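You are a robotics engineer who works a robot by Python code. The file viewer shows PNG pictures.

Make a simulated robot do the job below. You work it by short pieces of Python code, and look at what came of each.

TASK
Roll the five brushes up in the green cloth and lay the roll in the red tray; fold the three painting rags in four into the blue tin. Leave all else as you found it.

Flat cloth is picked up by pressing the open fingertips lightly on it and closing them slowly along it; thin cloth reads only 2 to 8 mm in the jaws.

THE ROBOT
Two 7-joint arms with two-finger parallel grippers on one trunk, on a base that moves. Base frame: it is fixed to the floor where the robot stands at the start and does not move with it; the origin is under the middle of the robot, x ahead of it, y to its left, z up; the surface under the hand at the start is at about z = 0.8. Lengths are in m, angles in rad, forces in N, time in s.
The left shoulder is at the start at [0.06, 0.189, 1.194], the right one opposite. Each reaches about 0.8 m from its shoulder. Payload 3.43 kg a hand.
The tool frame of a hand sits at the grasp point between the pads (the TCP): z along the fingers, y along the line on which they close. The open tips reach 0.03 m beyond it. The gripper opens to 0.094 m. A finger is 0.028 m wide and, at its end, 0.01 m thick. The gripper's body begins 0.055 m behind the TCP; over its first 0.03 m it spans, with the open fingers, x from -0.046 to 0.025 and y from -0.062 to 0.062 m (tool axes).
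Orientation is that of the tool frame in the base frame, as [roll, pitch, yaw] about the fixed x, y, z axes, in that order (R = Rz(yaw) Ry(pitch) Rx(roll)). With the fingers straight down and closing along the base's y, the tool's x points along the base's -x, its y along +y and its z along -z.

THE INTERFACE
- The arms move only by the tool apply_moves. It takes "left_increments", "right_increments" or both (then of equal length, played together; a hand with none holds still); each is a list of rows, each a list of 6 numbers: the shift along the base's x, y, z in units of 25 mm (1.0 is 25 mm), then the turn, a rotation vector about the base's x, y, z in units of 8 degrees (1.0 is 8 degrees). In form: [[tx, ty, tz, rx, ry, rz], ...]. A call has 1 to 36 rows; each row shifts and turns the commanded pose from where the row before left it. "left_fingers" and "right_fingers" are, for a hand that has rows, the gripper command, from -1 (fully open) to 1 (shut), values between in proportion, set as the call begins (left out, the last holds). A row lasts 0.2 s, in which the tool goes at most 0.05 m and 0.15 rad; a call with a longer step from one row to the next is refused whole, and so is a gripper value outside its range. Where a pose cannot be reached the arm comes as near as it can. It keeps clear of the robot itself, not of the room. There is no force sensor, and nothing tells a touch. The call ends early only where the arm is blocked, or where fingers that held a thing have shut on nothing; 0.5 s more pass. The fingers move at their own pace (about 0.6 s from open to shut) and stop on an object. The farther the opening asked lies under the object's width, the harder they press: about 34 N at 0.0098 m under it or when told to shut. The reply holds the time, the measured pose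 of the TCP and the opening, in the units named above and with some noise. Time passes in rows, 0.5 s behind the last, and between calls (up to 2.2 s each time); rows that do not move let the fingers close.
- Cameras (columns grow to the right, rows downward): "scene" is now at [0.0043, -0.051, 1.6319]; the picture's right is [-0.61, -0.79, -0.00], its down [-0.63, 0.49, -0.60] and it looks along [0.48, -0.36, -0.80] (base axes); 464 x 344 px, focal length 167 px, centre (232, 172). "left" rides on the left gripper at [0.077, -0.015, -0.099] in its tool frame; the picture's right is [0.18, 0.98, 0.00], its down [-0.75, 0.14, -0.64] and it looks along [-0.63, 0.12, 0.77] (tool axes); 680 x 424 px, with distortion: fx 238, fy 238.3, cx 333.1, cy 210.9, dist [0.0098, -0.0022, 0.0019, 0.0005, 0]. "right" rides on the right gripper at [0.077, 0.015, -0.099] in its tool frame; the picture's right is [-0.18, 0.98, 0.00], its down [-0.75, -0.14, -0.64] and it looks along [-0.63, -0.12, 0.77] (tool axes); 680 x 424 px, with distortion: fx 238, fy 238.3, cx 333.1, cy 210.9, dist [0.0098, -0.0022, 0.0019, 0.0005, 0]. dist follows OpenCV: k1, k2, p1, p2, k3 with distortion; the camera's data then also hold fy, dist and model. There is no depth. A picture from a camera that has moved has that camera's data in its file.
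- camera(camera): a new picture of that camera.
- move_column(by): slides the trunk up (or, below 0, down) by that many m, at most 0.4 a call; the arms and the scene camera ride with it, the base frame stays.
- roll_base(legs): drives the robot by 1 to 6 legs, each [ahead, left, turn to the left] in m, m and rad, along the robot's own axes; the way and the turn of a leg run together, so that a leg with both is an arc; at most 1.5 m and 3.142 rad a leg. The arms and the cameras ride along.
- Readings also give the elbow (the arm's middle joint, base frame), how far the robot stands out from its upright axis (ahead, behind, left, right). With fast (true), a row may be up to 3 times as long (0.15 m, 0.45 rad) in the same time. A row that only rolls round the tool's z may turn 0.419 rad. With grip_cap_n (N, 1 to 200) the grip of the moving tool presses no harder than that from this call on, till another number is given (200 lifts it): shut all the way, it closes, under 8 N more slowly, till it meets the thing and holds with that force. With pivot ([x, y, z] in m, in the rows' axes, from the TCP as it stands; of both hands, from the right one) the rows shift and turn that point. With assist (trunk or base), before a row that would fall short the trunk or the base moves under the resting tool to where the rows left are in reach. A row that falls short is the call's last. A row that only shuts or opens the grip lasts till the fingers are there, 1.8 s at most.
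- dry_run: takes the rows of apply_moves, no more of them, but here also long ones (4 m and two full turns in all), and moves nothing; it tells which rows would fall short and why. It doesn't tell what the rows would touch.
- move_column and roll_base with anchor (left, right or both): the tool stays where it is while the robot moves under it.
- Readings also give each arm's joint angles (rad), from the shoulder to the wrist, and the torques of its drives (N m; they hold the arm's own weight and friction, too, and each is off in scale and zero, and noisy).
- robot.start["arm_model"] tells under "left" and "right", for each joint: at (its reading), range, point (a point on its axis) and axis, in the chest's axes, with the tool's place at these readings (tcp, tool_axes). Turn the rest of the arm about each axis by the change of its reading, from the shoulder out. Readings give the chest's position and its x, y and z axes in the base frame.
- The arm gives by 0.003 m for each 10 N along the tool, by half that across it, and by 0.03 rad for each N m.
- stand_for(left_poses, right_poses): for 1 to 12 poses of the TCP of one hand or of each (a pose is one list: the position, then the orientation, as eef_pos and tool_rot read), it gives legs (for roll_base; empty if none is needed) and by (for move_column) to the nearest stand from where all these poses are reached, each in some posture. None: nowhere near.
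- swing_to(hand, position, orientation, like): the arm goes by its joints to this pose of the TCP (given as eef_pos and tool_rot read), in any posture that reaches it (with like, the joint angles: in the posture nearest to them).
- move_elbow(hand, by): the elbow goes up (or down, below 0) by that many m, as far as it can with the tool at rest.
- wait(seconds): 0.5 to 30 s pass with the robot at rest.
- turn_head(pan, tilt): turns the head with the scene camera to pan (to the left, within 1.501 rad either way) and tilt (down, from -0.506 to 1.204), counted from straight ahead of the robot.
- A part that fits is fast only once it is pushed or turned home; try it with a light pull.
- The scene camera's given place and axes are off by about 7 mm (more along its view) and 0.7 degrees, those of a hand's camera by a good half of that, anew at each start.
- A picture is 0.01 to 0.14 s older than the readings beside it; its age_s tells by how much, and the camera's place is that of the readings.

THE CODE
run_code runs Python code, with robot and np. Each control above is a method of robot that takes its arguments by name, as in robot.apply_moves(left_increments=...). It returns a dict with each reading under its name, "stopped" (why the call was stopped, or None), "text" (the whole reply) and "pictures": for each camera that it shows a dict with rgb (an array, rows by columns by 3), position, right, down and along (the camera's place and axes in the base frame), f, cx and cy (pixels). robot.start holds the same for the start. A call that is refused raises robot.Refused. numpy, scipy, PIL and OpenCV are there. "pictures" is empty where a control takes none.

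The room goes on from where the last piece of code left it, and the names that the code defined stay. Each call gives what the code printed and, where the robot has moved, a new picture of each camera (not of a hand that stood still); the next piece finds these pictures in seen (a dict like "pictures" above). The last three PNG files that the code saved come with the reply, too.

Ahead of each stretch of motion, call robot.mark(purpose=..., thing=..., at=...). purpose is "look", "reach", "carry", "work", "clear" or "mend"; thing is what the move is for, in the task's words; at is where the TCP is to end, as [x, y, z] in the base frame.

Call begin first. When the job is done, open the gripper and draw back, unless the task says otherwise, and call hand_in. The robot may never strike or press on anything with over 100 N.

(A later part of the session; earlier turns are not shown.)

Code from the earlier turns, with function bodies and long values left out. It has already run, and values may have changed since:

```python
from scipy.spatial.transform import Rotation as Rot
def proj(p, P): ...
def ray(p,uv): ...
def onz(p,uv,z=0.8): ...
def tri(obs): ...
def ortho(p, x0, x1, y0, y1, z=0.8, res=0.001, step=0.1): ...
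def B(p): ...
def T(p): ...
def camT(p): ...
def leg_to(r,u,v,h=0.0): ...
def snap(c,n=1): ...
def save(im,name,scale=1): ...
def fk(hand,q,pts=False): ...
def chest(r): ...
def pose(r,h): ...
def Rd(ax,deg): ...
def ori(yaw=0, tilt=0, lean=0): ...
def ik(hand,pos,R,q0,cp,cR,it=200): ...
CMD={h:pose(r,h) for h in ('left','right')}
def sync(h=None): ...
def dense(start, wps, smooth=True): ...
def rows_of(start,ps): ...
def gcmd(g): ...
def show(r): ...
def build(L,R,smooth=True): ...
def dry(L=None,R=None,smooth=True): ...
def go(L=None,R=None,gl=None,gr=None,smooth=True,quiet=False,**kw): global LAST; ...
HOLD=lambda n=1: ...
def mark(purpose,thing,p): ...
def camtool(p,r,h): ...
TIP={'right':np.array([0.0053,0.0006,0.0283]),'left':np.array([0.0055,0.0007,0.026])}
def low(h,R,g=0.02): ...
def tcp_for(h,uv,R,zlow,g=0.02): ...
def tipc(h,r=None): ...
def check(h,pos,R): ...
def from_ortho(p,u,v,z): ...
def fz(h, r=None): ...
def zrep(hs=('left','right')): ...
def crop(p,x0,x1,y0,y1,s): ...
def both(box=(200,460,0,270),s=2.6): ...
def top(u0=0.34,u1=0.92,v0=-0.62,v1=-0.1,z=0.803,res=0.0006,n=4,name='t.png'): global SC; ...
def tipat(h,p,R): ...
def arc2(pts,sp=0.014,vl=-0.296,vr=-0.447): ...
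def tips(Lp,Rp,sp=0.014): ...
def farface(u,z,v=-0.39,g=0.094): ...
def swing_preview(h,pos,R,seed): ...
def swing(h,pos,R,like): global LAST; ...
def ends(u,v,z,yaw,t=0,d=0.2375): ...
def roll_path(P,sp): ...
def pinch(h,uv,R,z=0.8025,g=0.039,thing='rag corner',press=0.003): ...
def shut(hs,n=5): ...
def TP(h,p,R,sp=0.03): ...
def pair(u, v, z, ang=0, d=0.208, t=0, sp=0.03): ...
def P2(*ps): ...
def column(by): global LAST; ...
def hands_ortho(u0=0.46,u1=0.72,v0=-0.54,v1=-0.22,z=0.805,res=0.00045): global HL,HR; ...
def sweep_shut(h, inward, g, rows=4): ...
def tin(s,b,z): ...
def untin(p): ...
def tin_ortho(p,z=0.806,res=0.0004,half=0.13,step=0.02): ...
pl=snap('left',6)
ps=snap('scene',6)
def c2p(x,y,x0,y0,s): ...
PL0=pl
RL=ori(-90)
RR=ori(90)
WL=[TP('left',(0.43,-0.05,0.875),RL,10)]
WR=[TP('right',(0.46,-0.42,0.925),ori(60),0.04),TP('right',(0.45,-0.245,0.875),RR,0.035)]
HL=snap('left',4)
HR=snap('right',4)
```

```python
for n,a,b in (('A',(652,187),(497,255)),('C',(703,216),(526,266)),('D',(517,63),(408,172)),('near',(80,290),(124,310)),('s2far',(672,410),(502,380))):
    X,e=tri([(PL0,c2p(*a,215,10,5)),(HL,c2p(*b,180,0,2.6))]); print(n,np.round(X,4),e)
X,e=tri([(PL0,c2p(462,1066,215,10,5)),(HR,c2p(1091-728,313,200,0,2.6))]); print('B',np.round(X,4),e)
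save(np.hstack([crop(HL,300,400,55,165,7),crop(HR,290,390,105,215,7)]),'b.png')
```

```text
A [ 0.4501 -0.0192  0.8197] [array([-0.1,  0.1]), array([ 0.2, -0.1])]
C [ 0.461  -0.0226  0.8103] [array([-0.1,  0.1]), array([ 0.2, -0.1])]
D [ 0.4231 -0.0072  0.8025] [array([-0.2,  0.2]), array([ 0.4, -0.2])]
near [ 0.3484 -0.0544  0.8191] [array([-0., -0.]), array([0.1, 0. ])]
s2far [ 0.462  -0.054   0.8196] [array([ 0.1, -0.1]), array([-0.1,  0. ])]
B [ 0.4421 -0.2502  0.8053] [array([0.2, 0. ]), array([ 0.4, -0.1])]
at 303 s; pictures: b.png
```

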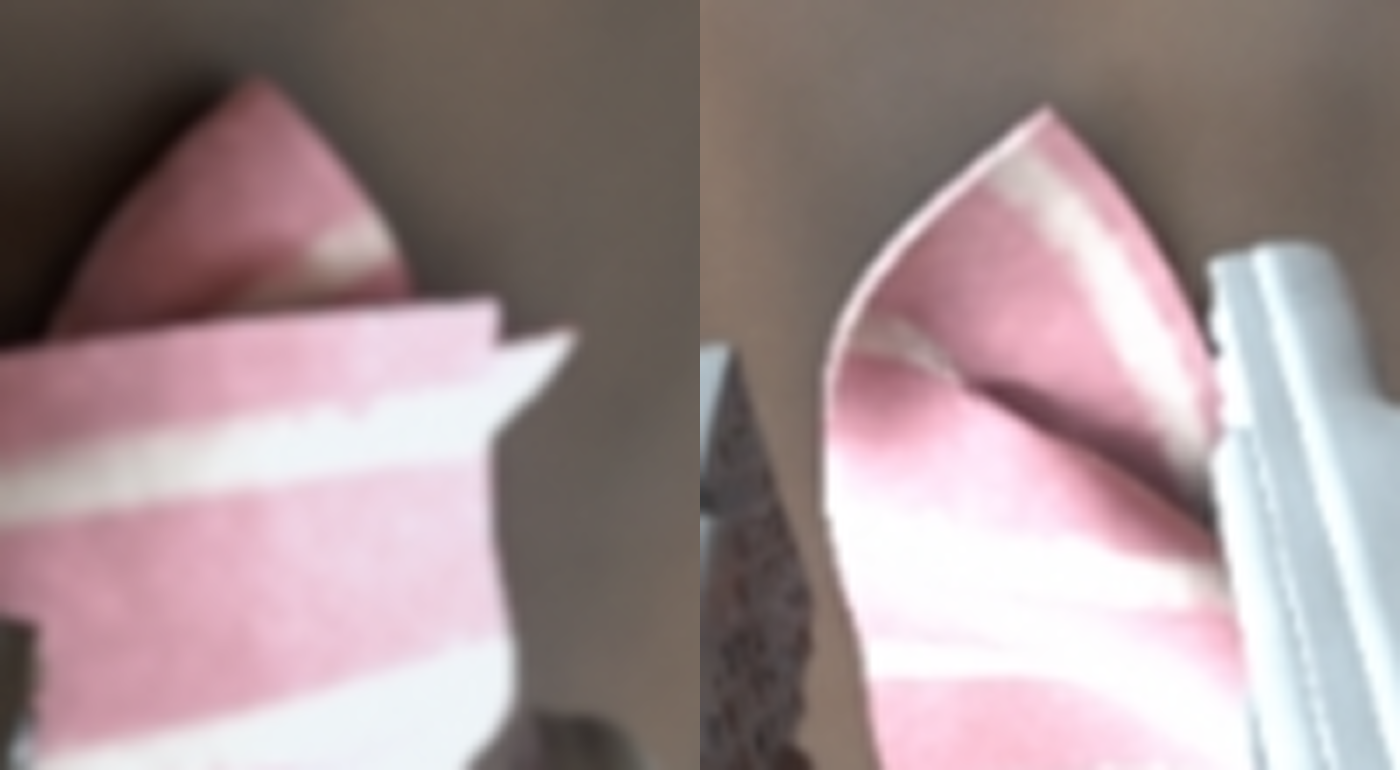

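```python
p=tcp_for('right',(0.4615,-0.230),RR,0.8025,0.039)
mark("reach","pink rag corner",p)
go(R=[(p+[0,0,0.03],RR,0.018),(p+[0,0,0.012],RR,0.01),(p+[0,0,0.004],RR,0.005),(p,RR,0.003)],quiet=True); zrep(['right'])
HR=snap('right',2); save(crop(HR,220,460,60,260,4),'b.png')
```

```text
right low cmd 0.8025 meas 0.8049 (array([-0.38, -0.25, -0.09]), array([-12.99,  -7.15,  -1.67]))
at 305 s; pictures: scene, right, b.png
```

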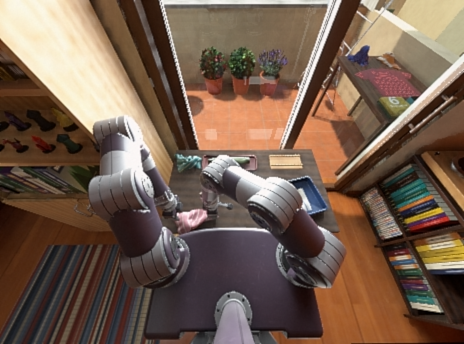

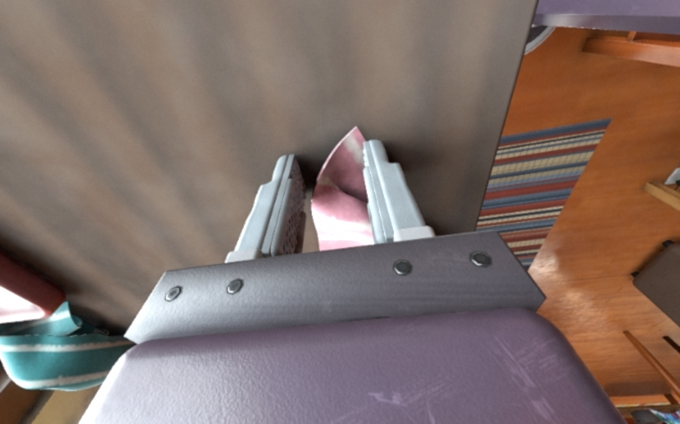

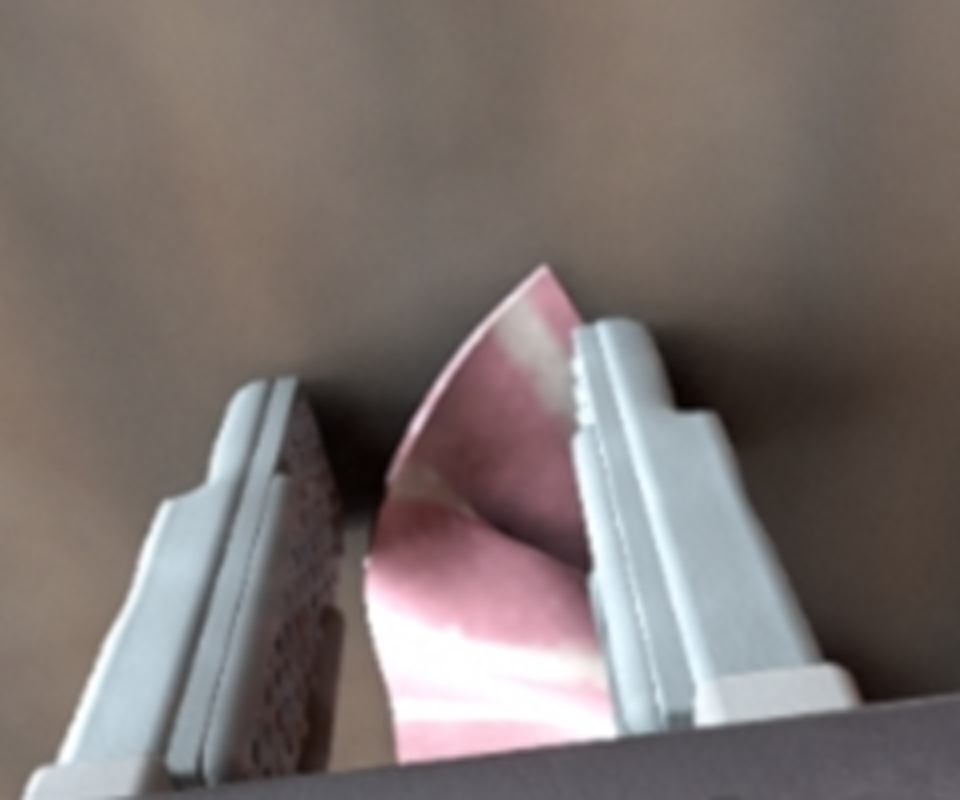

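```python
mark("reach","pink rag corner",CMD['right'][0]); shut(['right'])
HR=snap('right',2); save(crop(HR,220,460,60,260,4),'b.png')
```

```text
t=308.5 stop=None
 left p=[ 0.4289 -0.0554  0.9023] err=[-0.4  0.1  1.3] rot_err=0.008 gap=0.0389 q=[ 0.35  0.78  0.5   2.13 -0.   -0.28 -1.91]
 right p=[ 0.4607 -0.2262  0.8334] err=[-1.4 -1.5  2.6] rot_err=0.005 gap=0.0029 q=[-0.85  0.99  0.65  1.28 -0.02  0.22 -0.7 ]
at 309 s; pictures: scene, right, b.png
```

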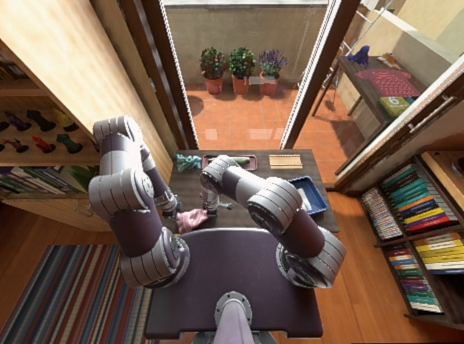

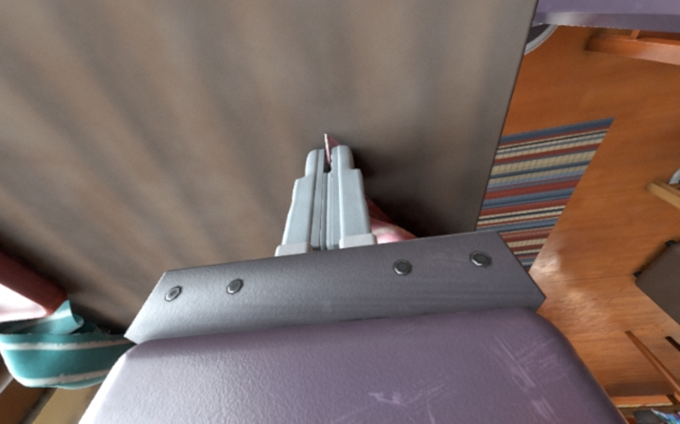

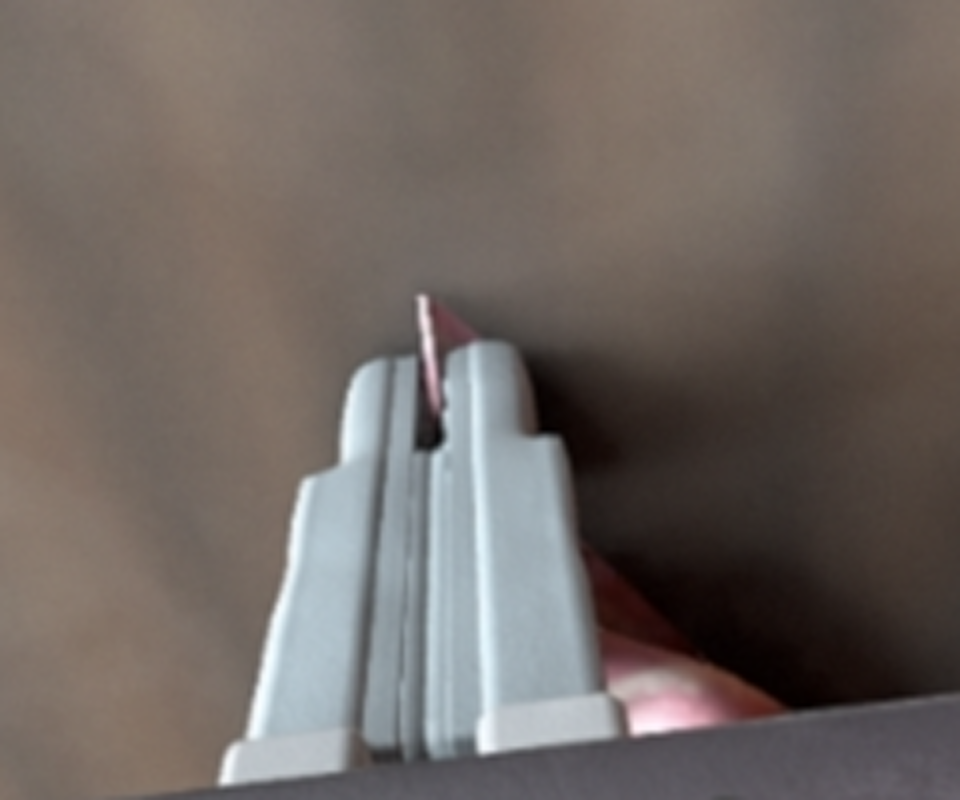

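```python
WR=[TP('right',(0.47,-0.24,0.823),RR,0.01),TP('right',(0.57,-0.355,0.828),RR,0.018),TP('right',(0.665,-0.47,0.825),RR,0.018)]
P,n=build(None,WR); print(n)
WL=[TP('left',(0.44,-0.06,0.89),RL,3),TP('left',(0.60,-0.245,0.90),RL,n-3)]
dry(L=WL,R=WR)
mark("work","pink rag: draw it open",WR[-1][0])
go(L=WL,R=WR)
top(0.34,0.78,-0.56,-0.05,res=0.0005)
hands_ortho(0.38,0.72,-0.52,-0.14,res=0.00055)
```

```text
22
23 every row is in reach
t=314.4 stop=None
 left p=[ 0.5988 -0.2502  0.9265] err=[-0.5  0.3  0.5] rot_err=0.010 gap=0.0389 q=[-0.28  0.96  0.18  1.69 -0.01  0.31 -1.26]
 right p=[ 0.6646 -0.4659  0.855 ] err=[-1.  -1.2  1.7] rot_err=0.003 gap=0.0029 q=[-0.11  1.12  0.47  1.07  0.    0.48 -1.47]
at 314 s; pictures: scene, right, left, t.png, a.png
```

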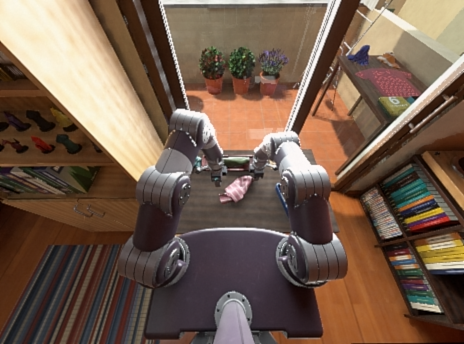

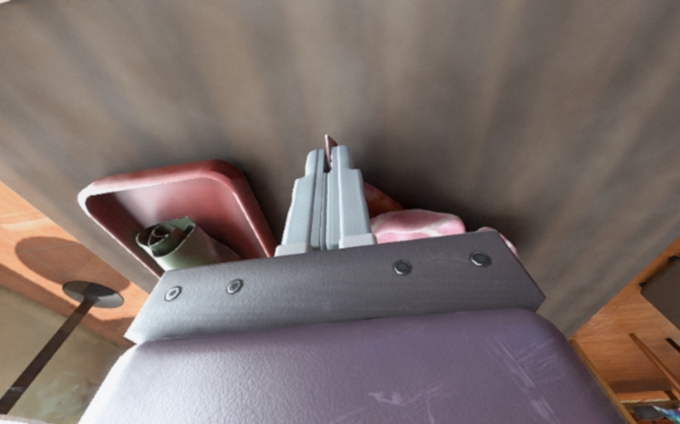

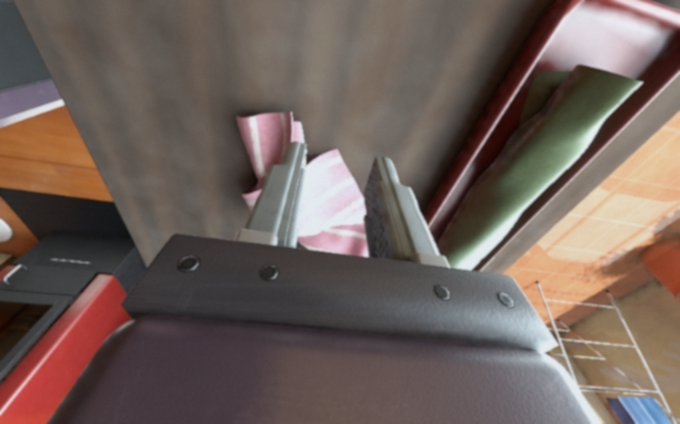

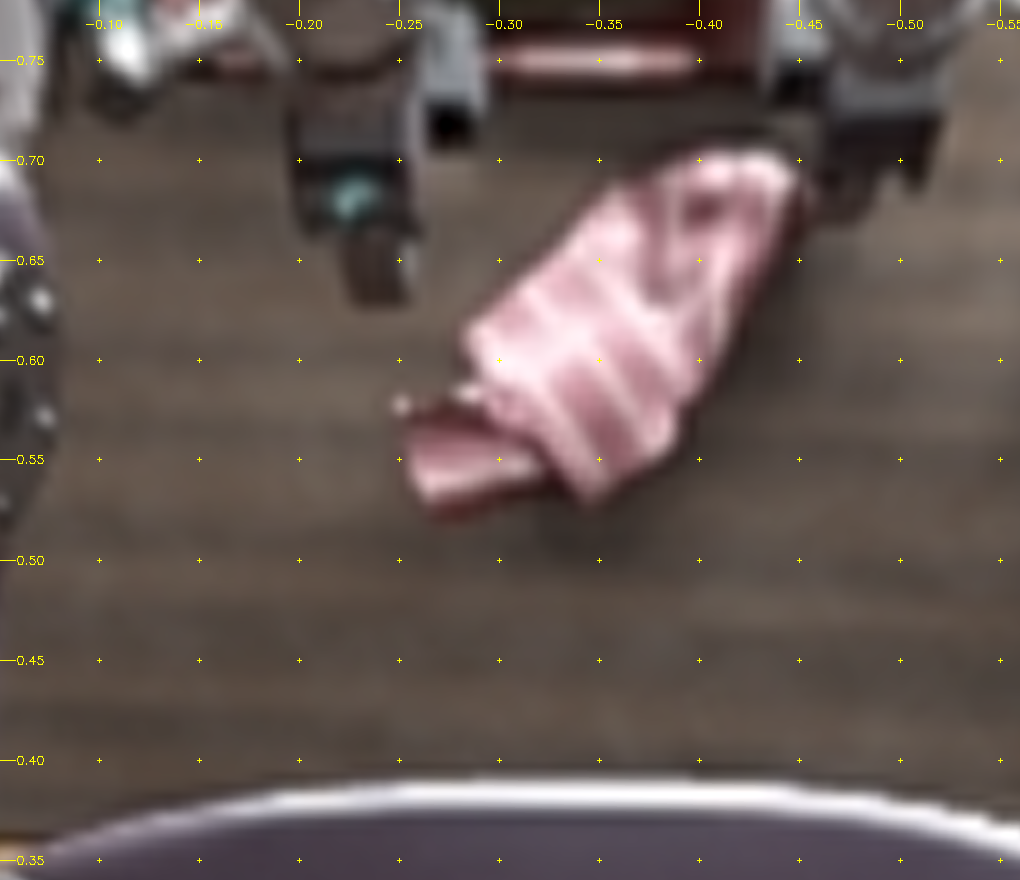

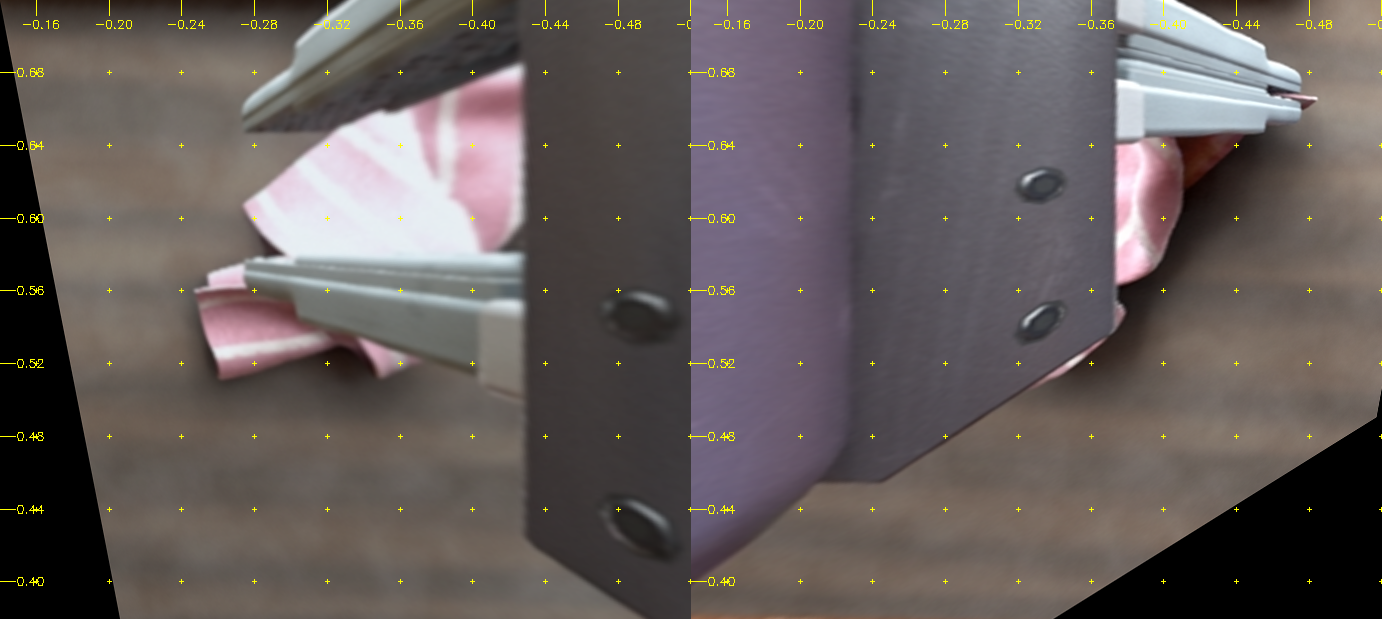

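```python
PL0=HL
RA=ori(-53)
WL=[TP('left',(0.597,-0.298,0.855),RA,0.014)]
dry(L=WL)
mark("reach","pink rag second corner",WL[-1][0])
go(L=WL)
HL=snap('left',4)
save(np.hstack([crop(PL0,220,400,90,260,4),crop(HL,230,410,60,230,4)]),'b.png')
save(ortho(HL,0.49,0.69,-0.42,-0.22,z=0.815,res=0.0003,step=0.02),'c.png')
```

```text
6 every row is in reach
t=315.9 stop=None
 left p=[ 0.599  -0.3029  0.8815] err=[-0.7 -0.1  0.5] rot_err=0.007 gap=0.0389 q=[-0.4   1.12  0.18  1.52 -0.01  0.33 -0.51]
 right p=[ 0.6645 -0.4662  0.855 ] err=[-1.1 -1.5  1.7] rot_err=0.003 gap=0.0029 q=[-0.11  1.12  0.47  1.07  0.    0.48 -1.47]
at 316 s; pictures: scene, left, b.png, c.png
```

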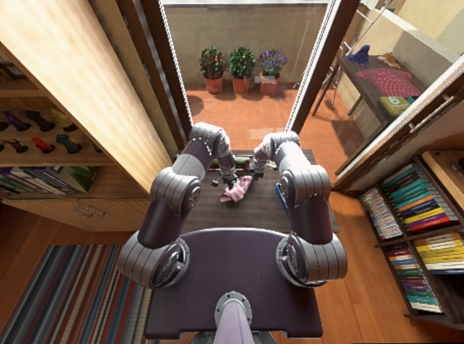

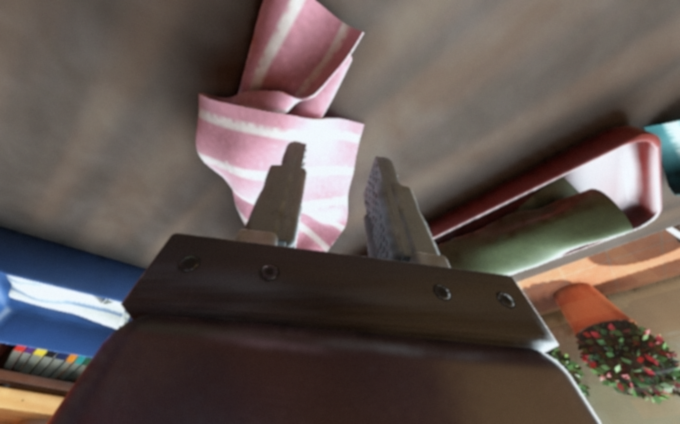

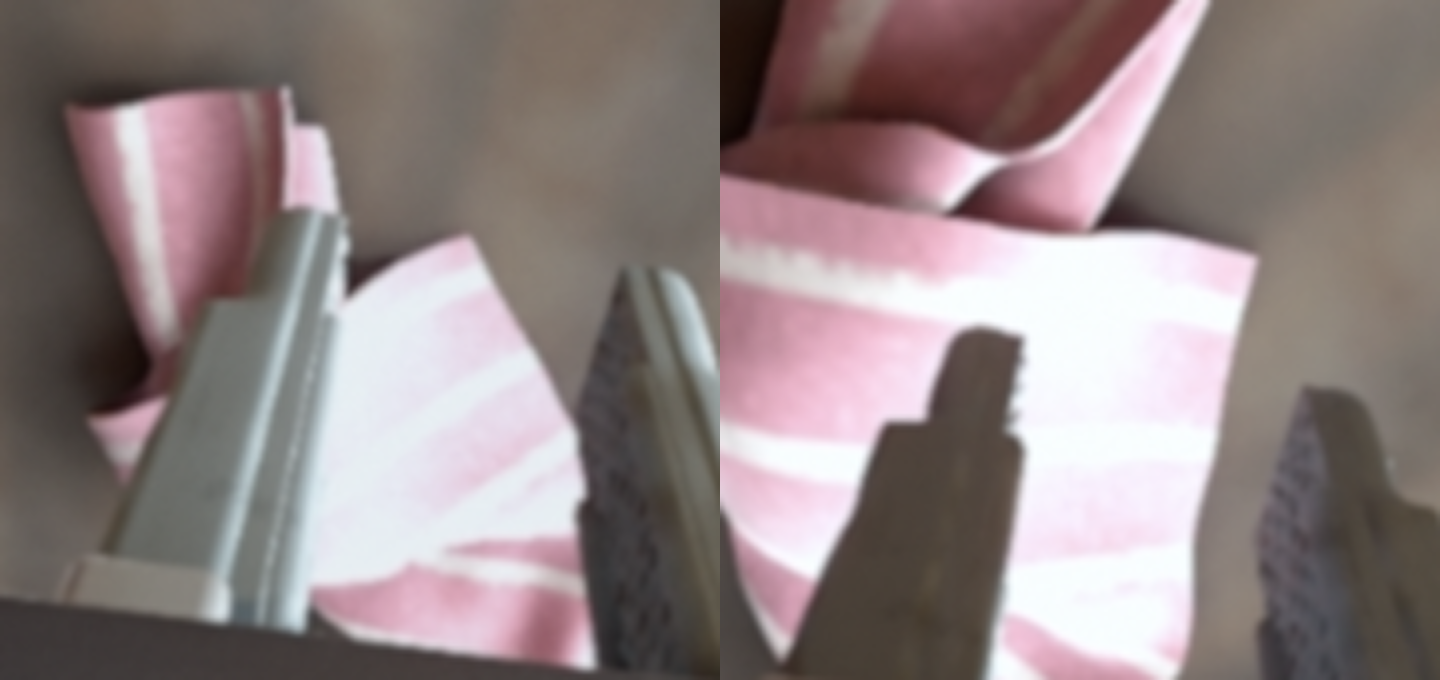

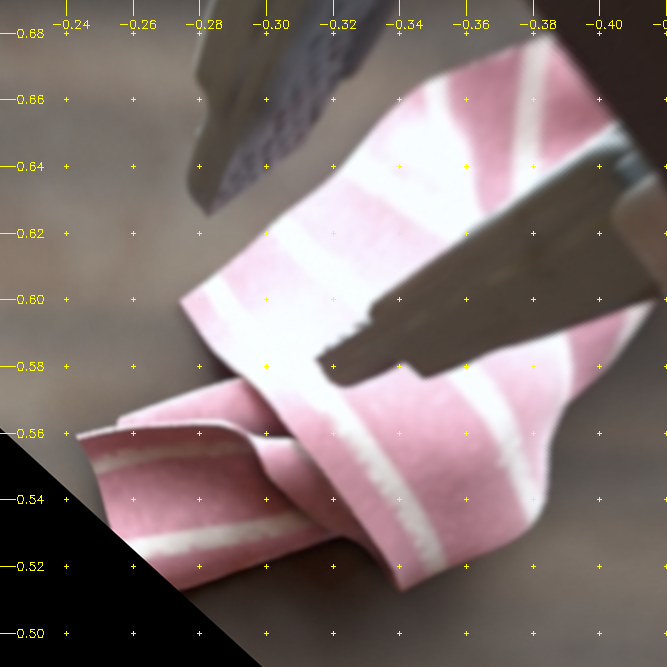

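```python
for n,a,b in (('A',(470,235),(1257-720,258)),('s1',(492,278),(1243-720,318)),('s2',(530,358),(1220-720,442))):
    X,e=tri([(PL0,c2p(*a,220,90,4)),(HL,c2p(*b,230,60,4))]); print(n,np.round(X,4),e)
for n,a,b in (('ridge tip',(287,87),(364,32)),('C',(325,126),(353,57)),('near',(88,415),(198,94))):
    X,e=tri([(PL0,c2p(*a,220,90,4)),(HL,np.array(b,float))]); print(n,np.round(X,4),e)
save(crop(HL,180,400,0,200,5),'b.png')
```

```text
A [ 0.6083 -0.2776  0.7939] [array([-0.6, -0.9]), array([0.1, 1.5])]
s1 [ 0.616  -0.2873  0.7954] [array([-0.9, -1.3]), array([0.1, 2.1])]
s2 [ 0.6313 -0.3063  0.8016] [array([-0.4, -0.7]), array([-0.,  1.])]
ridge tip [ 0.5605 -0.2431  0.8139] [array([-1.2, -1. ]), array([0.3, 2.6])]
C [ 0.5681 -0.2557  0.7968] [array([-1.2, -1.1]), array([0.4, 2.7])]
near [ 0.5118 -0.3469  0.8049] [array([-0.7, -0.5]), array([0.6, 1.4])]
at 316 s; pictures: b.png
```

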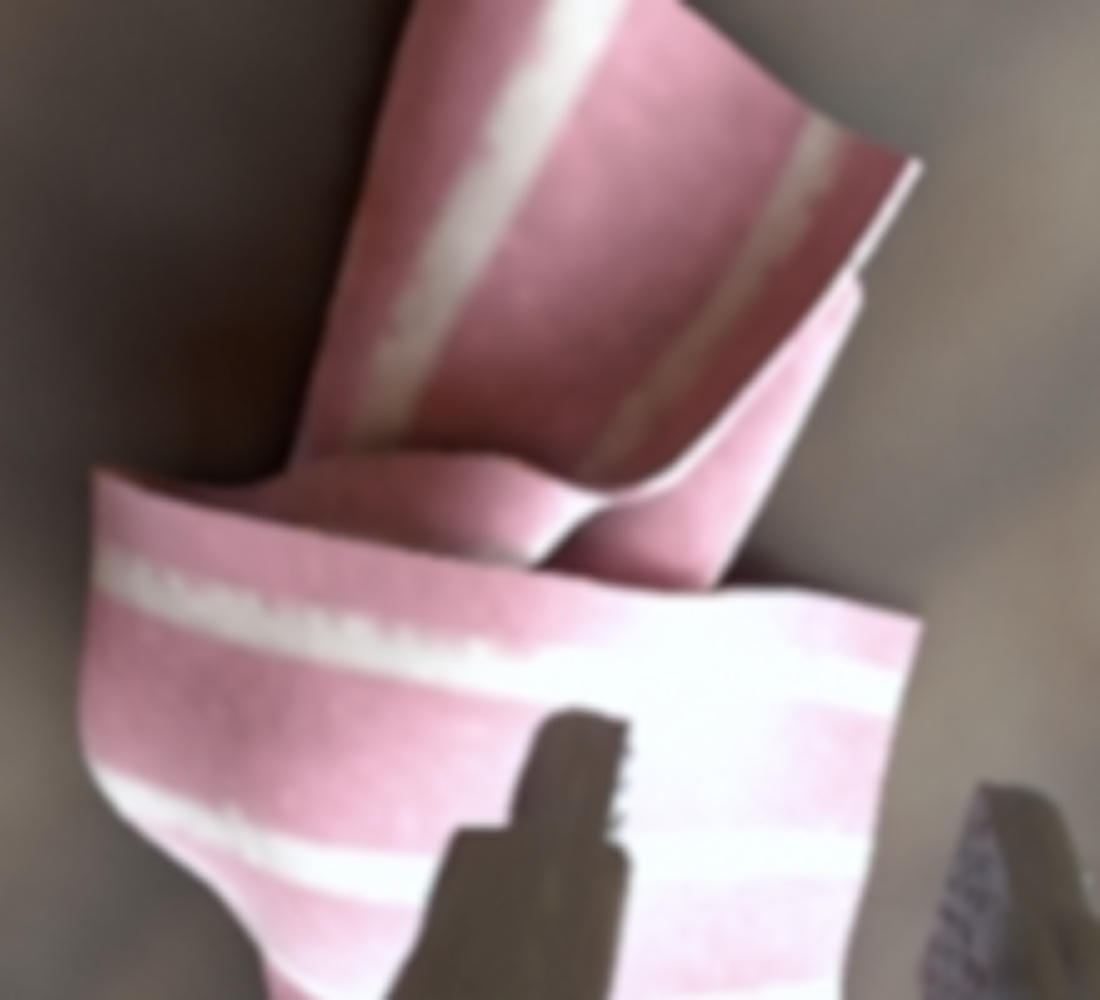

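```python
A=onz(HL,c2p(922,625,180,0,5),0.804); A2=onz(HL,c2p(868,880,180,0,5),0.805); A3=onz(HL,c2p(715,588,180,0,5),0.812)
e1=(A2-A)[:2]; e1/=np.linalg.norm(e1); e2=np.array([e1[1],-e1[0]]); print(A,A2,A3,e1,e2,(A3-A)[:2]@e1,(A3-A)[:2]@e2)
c=A[:2]+0.0175*e1+0.0225*e2; yaw=np.degrees(np.arctan2(e1[1],e1[0])); print(c,yaw)
RA=ori(yaw)
p=tcp_for('left',c,RA,0.801,0.032); mark("reach","pink rag second corner",p)
go(L=[(p+[0,0,0.025],RA,0.014),(p+[0,0,0.011],RA,0.009),(p+[0,0,0.004],RA,0.005),(p,RA,0.003)],gl=0.032,quiet=True); zrep(['left'])
HL=snap('left',2); save(crop(HL,220,460,30,230,4),'b.png')
```

```text
[ 0.60417355 -0.27559795  0.804     ] [ 0.63216403 -0.30888726  0.805     ] [ 0.57787161 -0.29258642  0.812     ] [ 0.64356217 -0.76539385] [-0.76539385 -0.64356217] -0.003924058320106769 0.031064483161808966
[ 0.59821453 -0.30347249] -49.94204304326055
left low cmd 0.8010 meas 0.8062 (array([-0.43, -0.28, -0.12]), array([-8.63, -4.09, -0.61]))
at 318 s; pictures: scene, left, b.png
```

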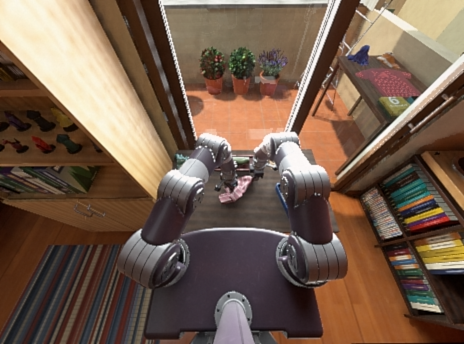

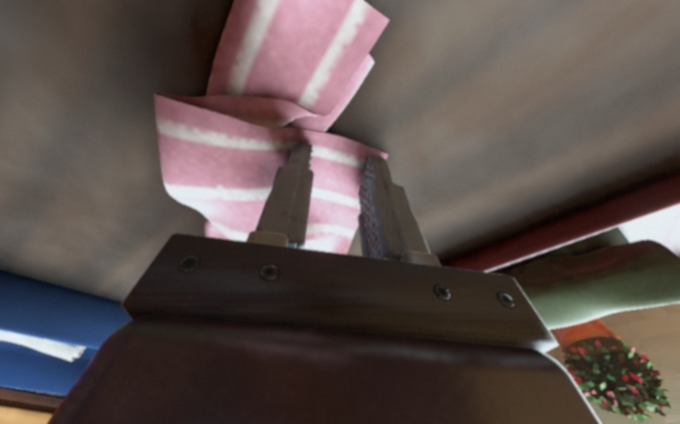

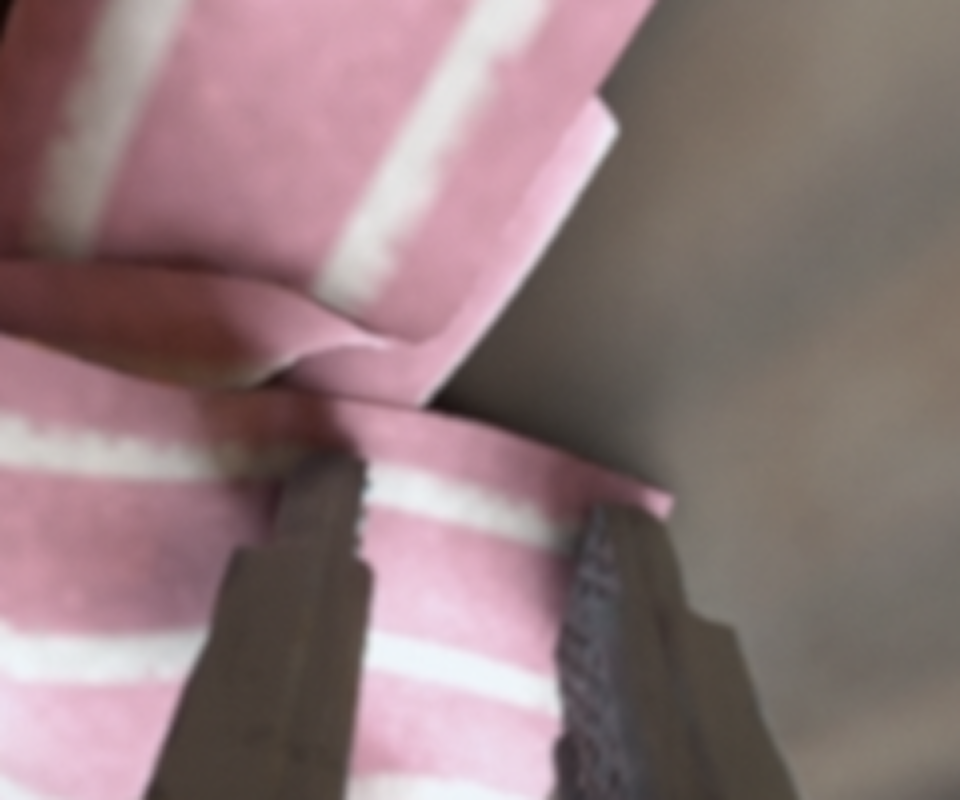

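```python
RA2=Rot.from_rotvec(-0.06*np.r_[e1,0]).as_matrix()@RA
tp=CMD['left'][0]+RA@TIP['left']+[0,0,-0.0003]
go(L=[(tipat('left',tp,RA2),RA2,2)],quiet=True); zrep(['left'])
shut(['left'])
HL=snap('left',2); save(crop(HL,220,460,30,230,4),'b.png')
```

```text
left low cmd 0.7996 meas 0.8045 (array([-0.43, -0.28, -0.11]), array([-8.73, -4.01, -0.45]))
t=322.8 stop=None
 left p=[ 0.6021 -0.3074  0.8311] err=[-0.3 -0.3  4.4] rot_err=0.009 gap=0.0022 q=[-0.38  1.29  0.17  1.35  0.14  0.37 -0.62]
 right p=[ 0.664  -0.4664  0.8552] err=[-1.6 -1.7  1.9] rot_err=0.005 gap=0.0029 q=[-0.11  1.12  0.47  1.06  0.    0.48 -1.47]
at 323 s; pictures: scene, left, b.png
```

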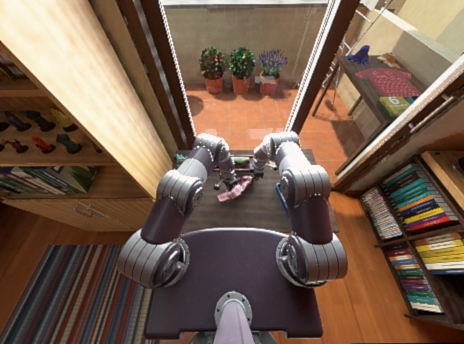

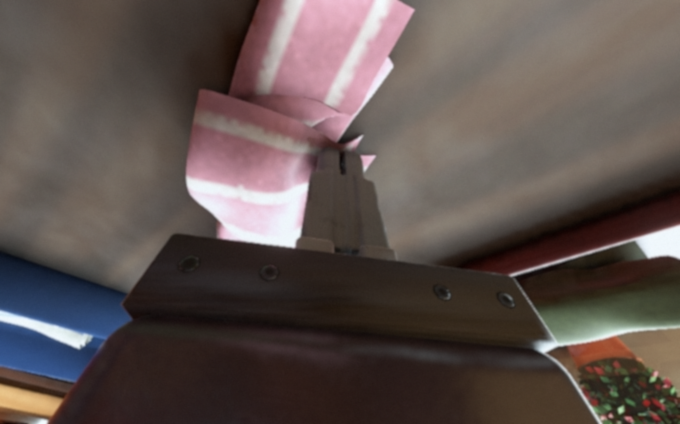

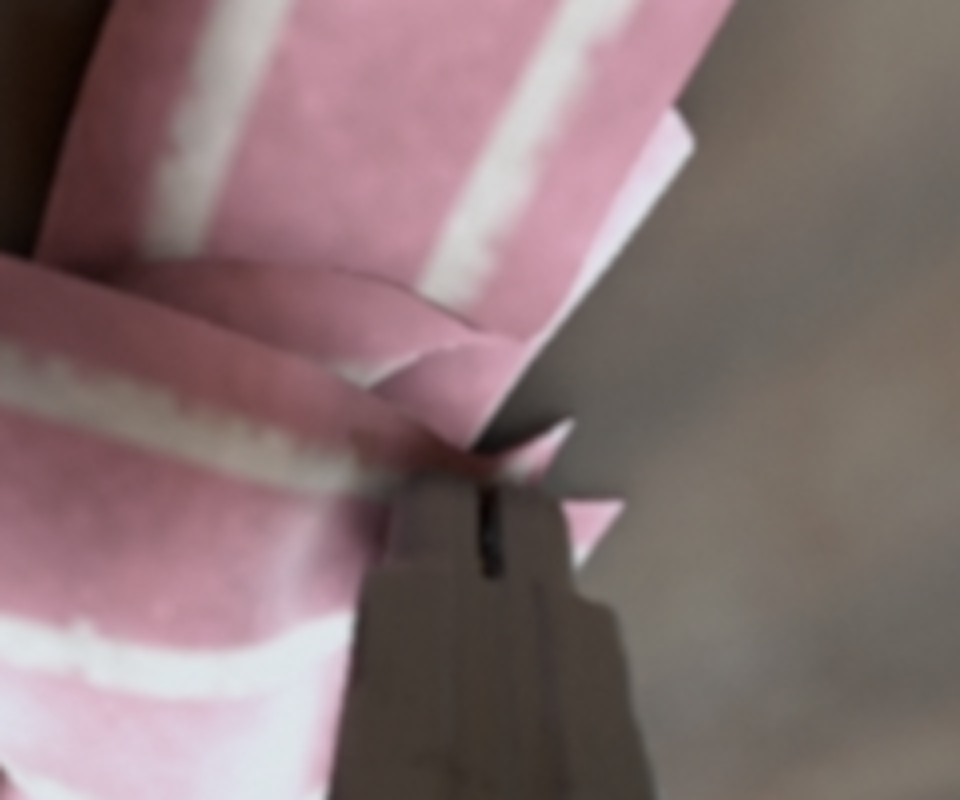

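```python
WL=[TP('left',(0.60,-0.30,0.83),ori(-55),3),TP('left',(0.625,-0.292,0.93),ori(-75),5),TP('left',(0.66,-0.288,1.06),RL,7)]
WR=[TP('right',(0.663,-0.472,0.84),RR,3),TP('right',(0.66,-0.478,0.93),RR,5),TP('right',(0.66,-0.484,1.062),RR,7)]
dry(L=WL,R=WR)
mark("work","pink rag: lift by one hem",WR[-1][0])
go(L=WL,R=WR)
ps=snap('scene',4); HL=snap('left',2); HR=snap('right',2)
save(crop(ps,195,285,135,215,11),'s.png'); both((180,480,0,270),2.3)
```

```text
16 every row is in reach
t=326.2 stop=None
 left p=[ 0.6583 -0.2932  1.0868] err=[-1.   0.3  0.8] rot_err=0.007 gap=0.0022 q=[-0.34  0.79  0.02  1.5  -0.    0.83 -1.22]
 right p=[ 0.6593 -0.4794  1.0927] err=[-1.3 -0.7  2.4] rot_err=0.003 gap=0.0029 q=[-0.08  0.53  0.39  1.39  0.    0.82 -1.49]
at 329 s; pictures: scene, right, left, s.png, a.png
```

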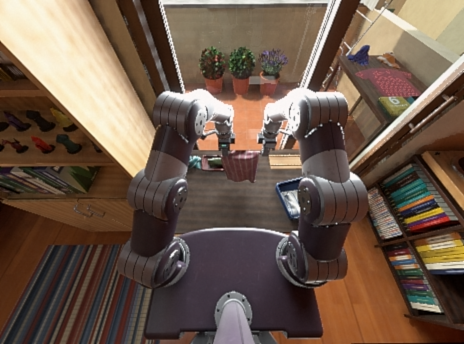

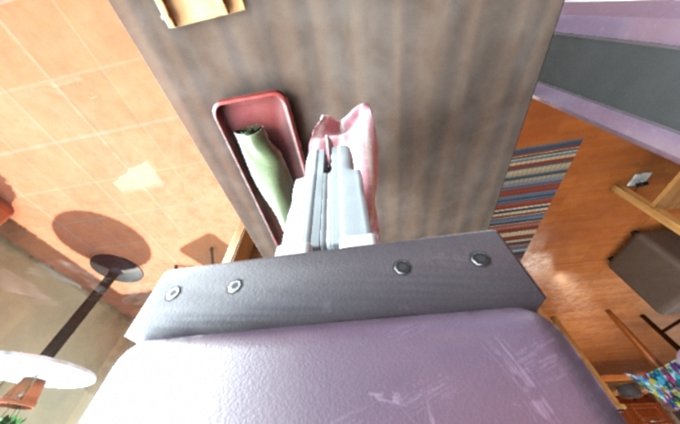

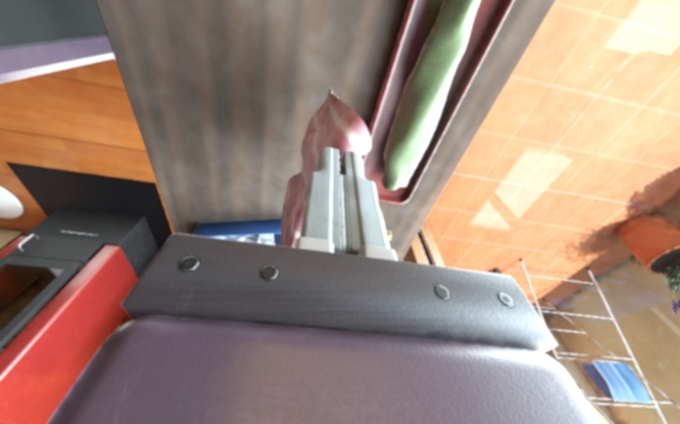

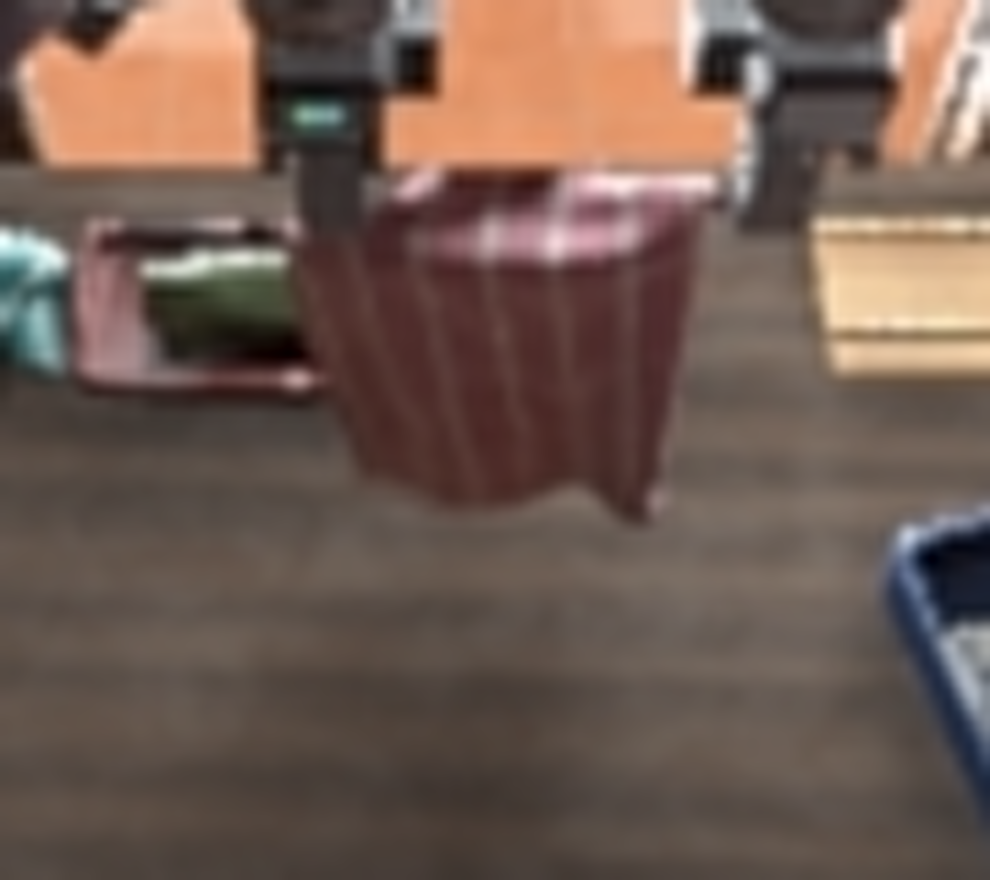

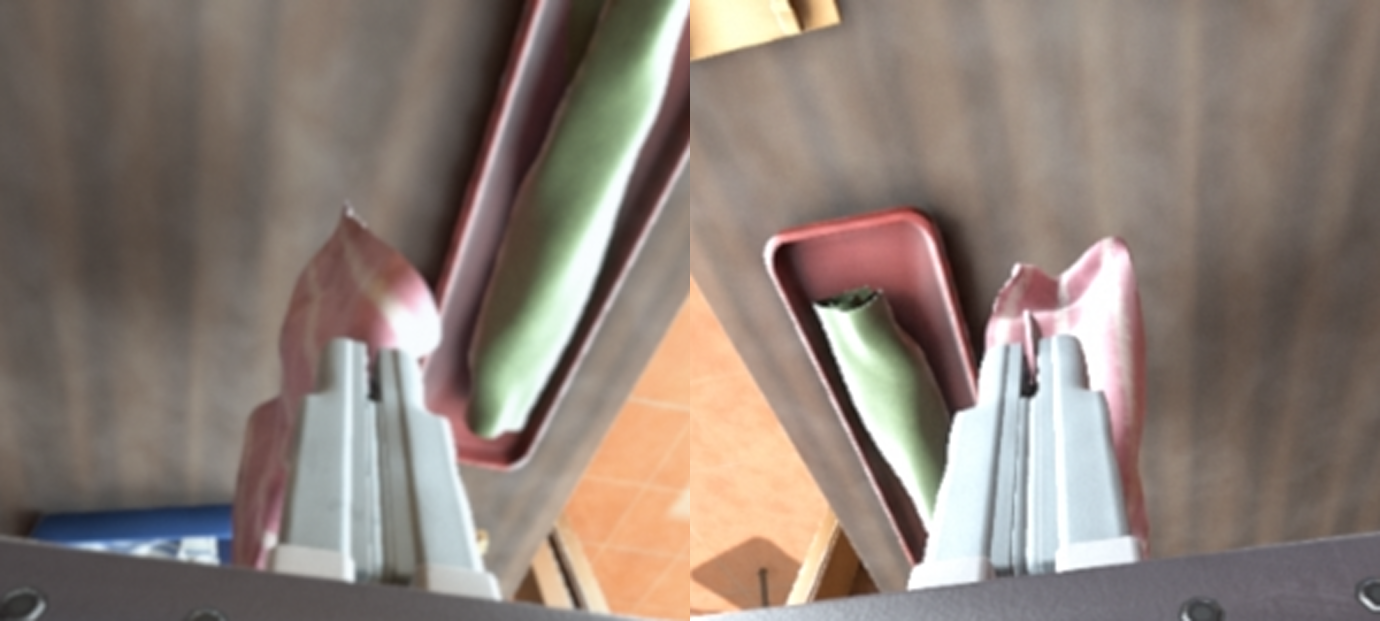

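```python
W=P2(pair(0.675,-0.386,1.055,d=0.222,sp=3))
mark("work","pink rag: spread the hem",W['R'][-1][0])
go(**W)
ps=snap('scene',4); HL=snap('left',2); HR=snap('right',2)
save(crop(ps,195,285,135,215,11),'s.png'); both((180,480,0,270),2.3)
```

```text
t=329.8 stop=None
 left p=[ 0.6741 -0.2831  1.0807] err=[-0.2 -2.6  0.7] rot_err=0.011 gap=0.0022 q=[-0.3   0.83  0.02  1.45  0.01  0.84 -1.27]
 right p=[ 0.6748 -0.4903  1.0856] err=[-0.8  1.4  1.3] rot_err=0.008 gap=0.0029 q=[-0.05  0.6   0.38  1.32  0.01  0.84 -1.52]
at 333 s; pictures: scene, right, left, s.png, a.png
```

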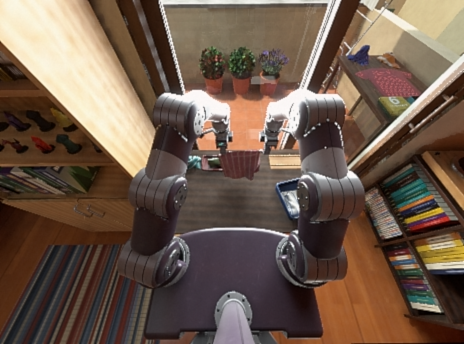

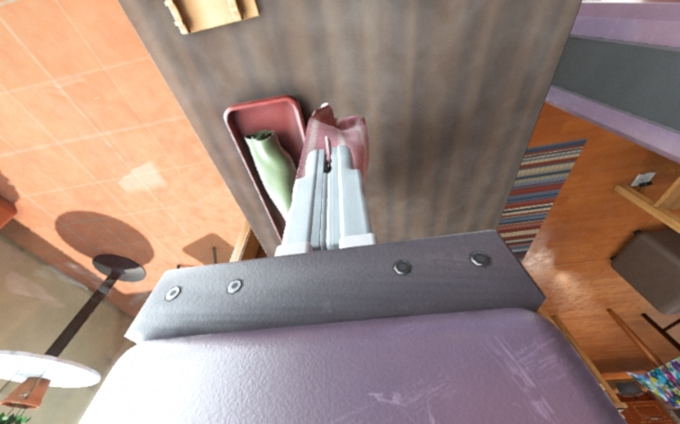

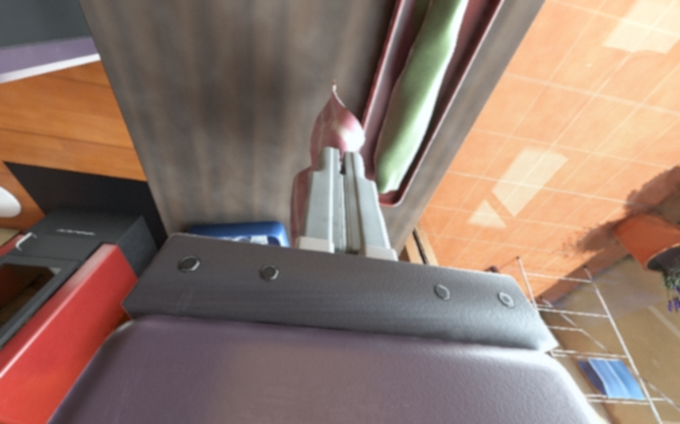

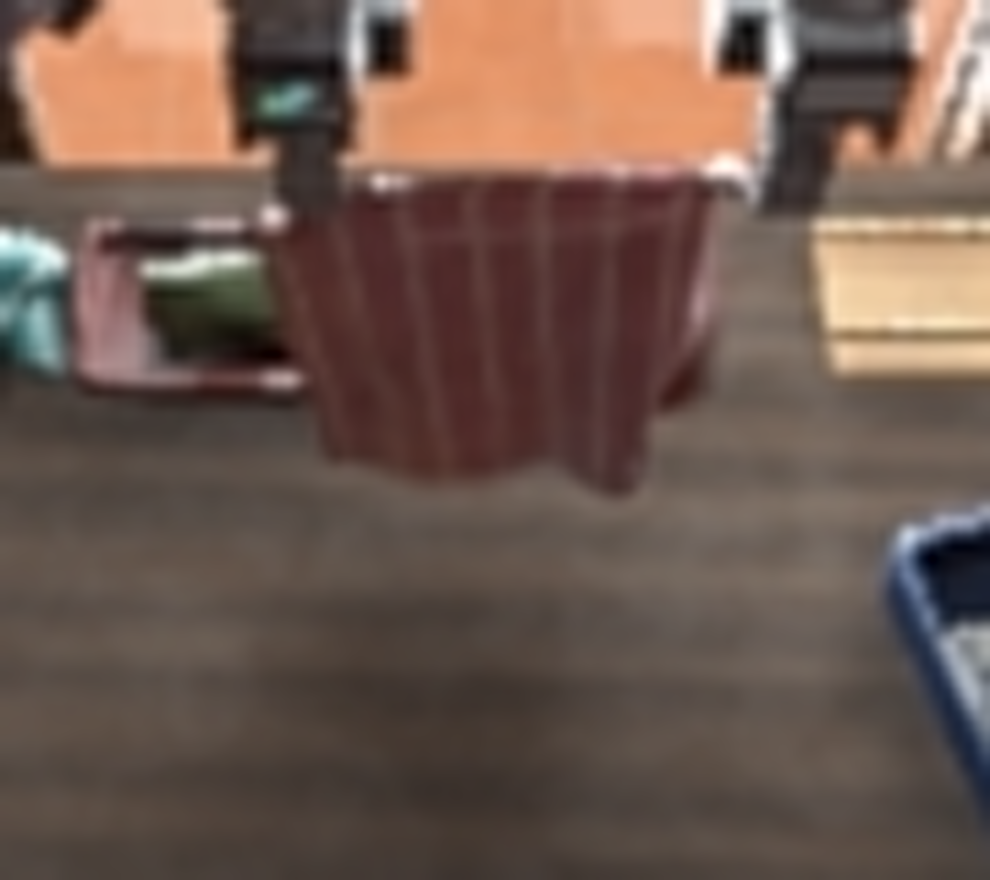

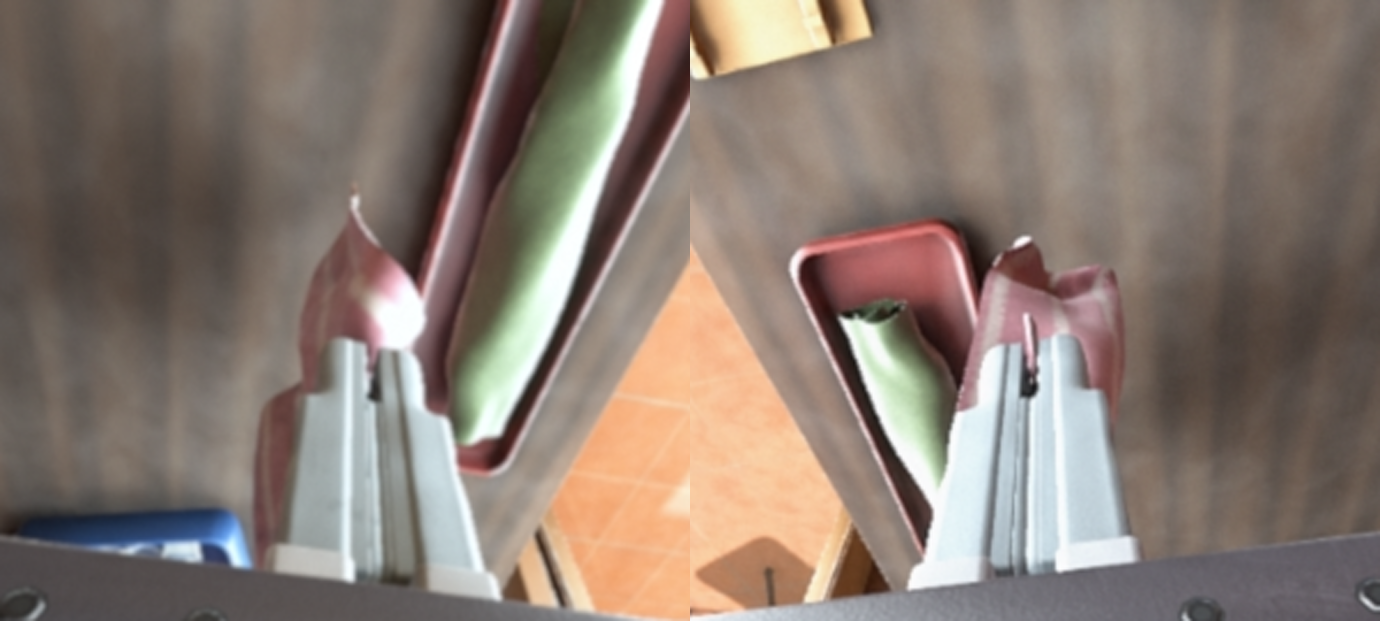

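```python
d=0.212; vc=-0.386
W=P2(pair(0.69,vc,1.032,d=d,sp=0.014),pair(0.655,vc,1.005,d=d,sp=0.018),pair(0.585,vc,0.955,d=d,sp=0.022),pair(0.51,vc,0.898,d=d,sp=0.02))
dry(**W)
mark("work","pink rag: lay the lower half down",W['R'][-1][0])
go(**W)
top(0.42,0.78,-0.56,-0.2,res=0.0005)
hands_ortho(0.46,0.72,-0.54,-0.22)
```

```text
15 every row is in reach
t=336.2 stop=None
 left p=[ 0.5087 -0.2851  0.9236] err=[-0.6  0.4  0.6] rot_err=0.007 gap=0.0022 q=[-0.46  0.79  0.39  1.87 -0.03  0.1  -1.07]
 right p=[ 0.5097 -0.4875  0.9293] err=[-0.9 -0.8  2. ] rot_err=0.007 gap=0.0029 q=[-0.09  0.51  0.8   1.73  0.04  0.1  -1.52]
at 336 s; pictures: scene, right, left, t.png, a.png
```

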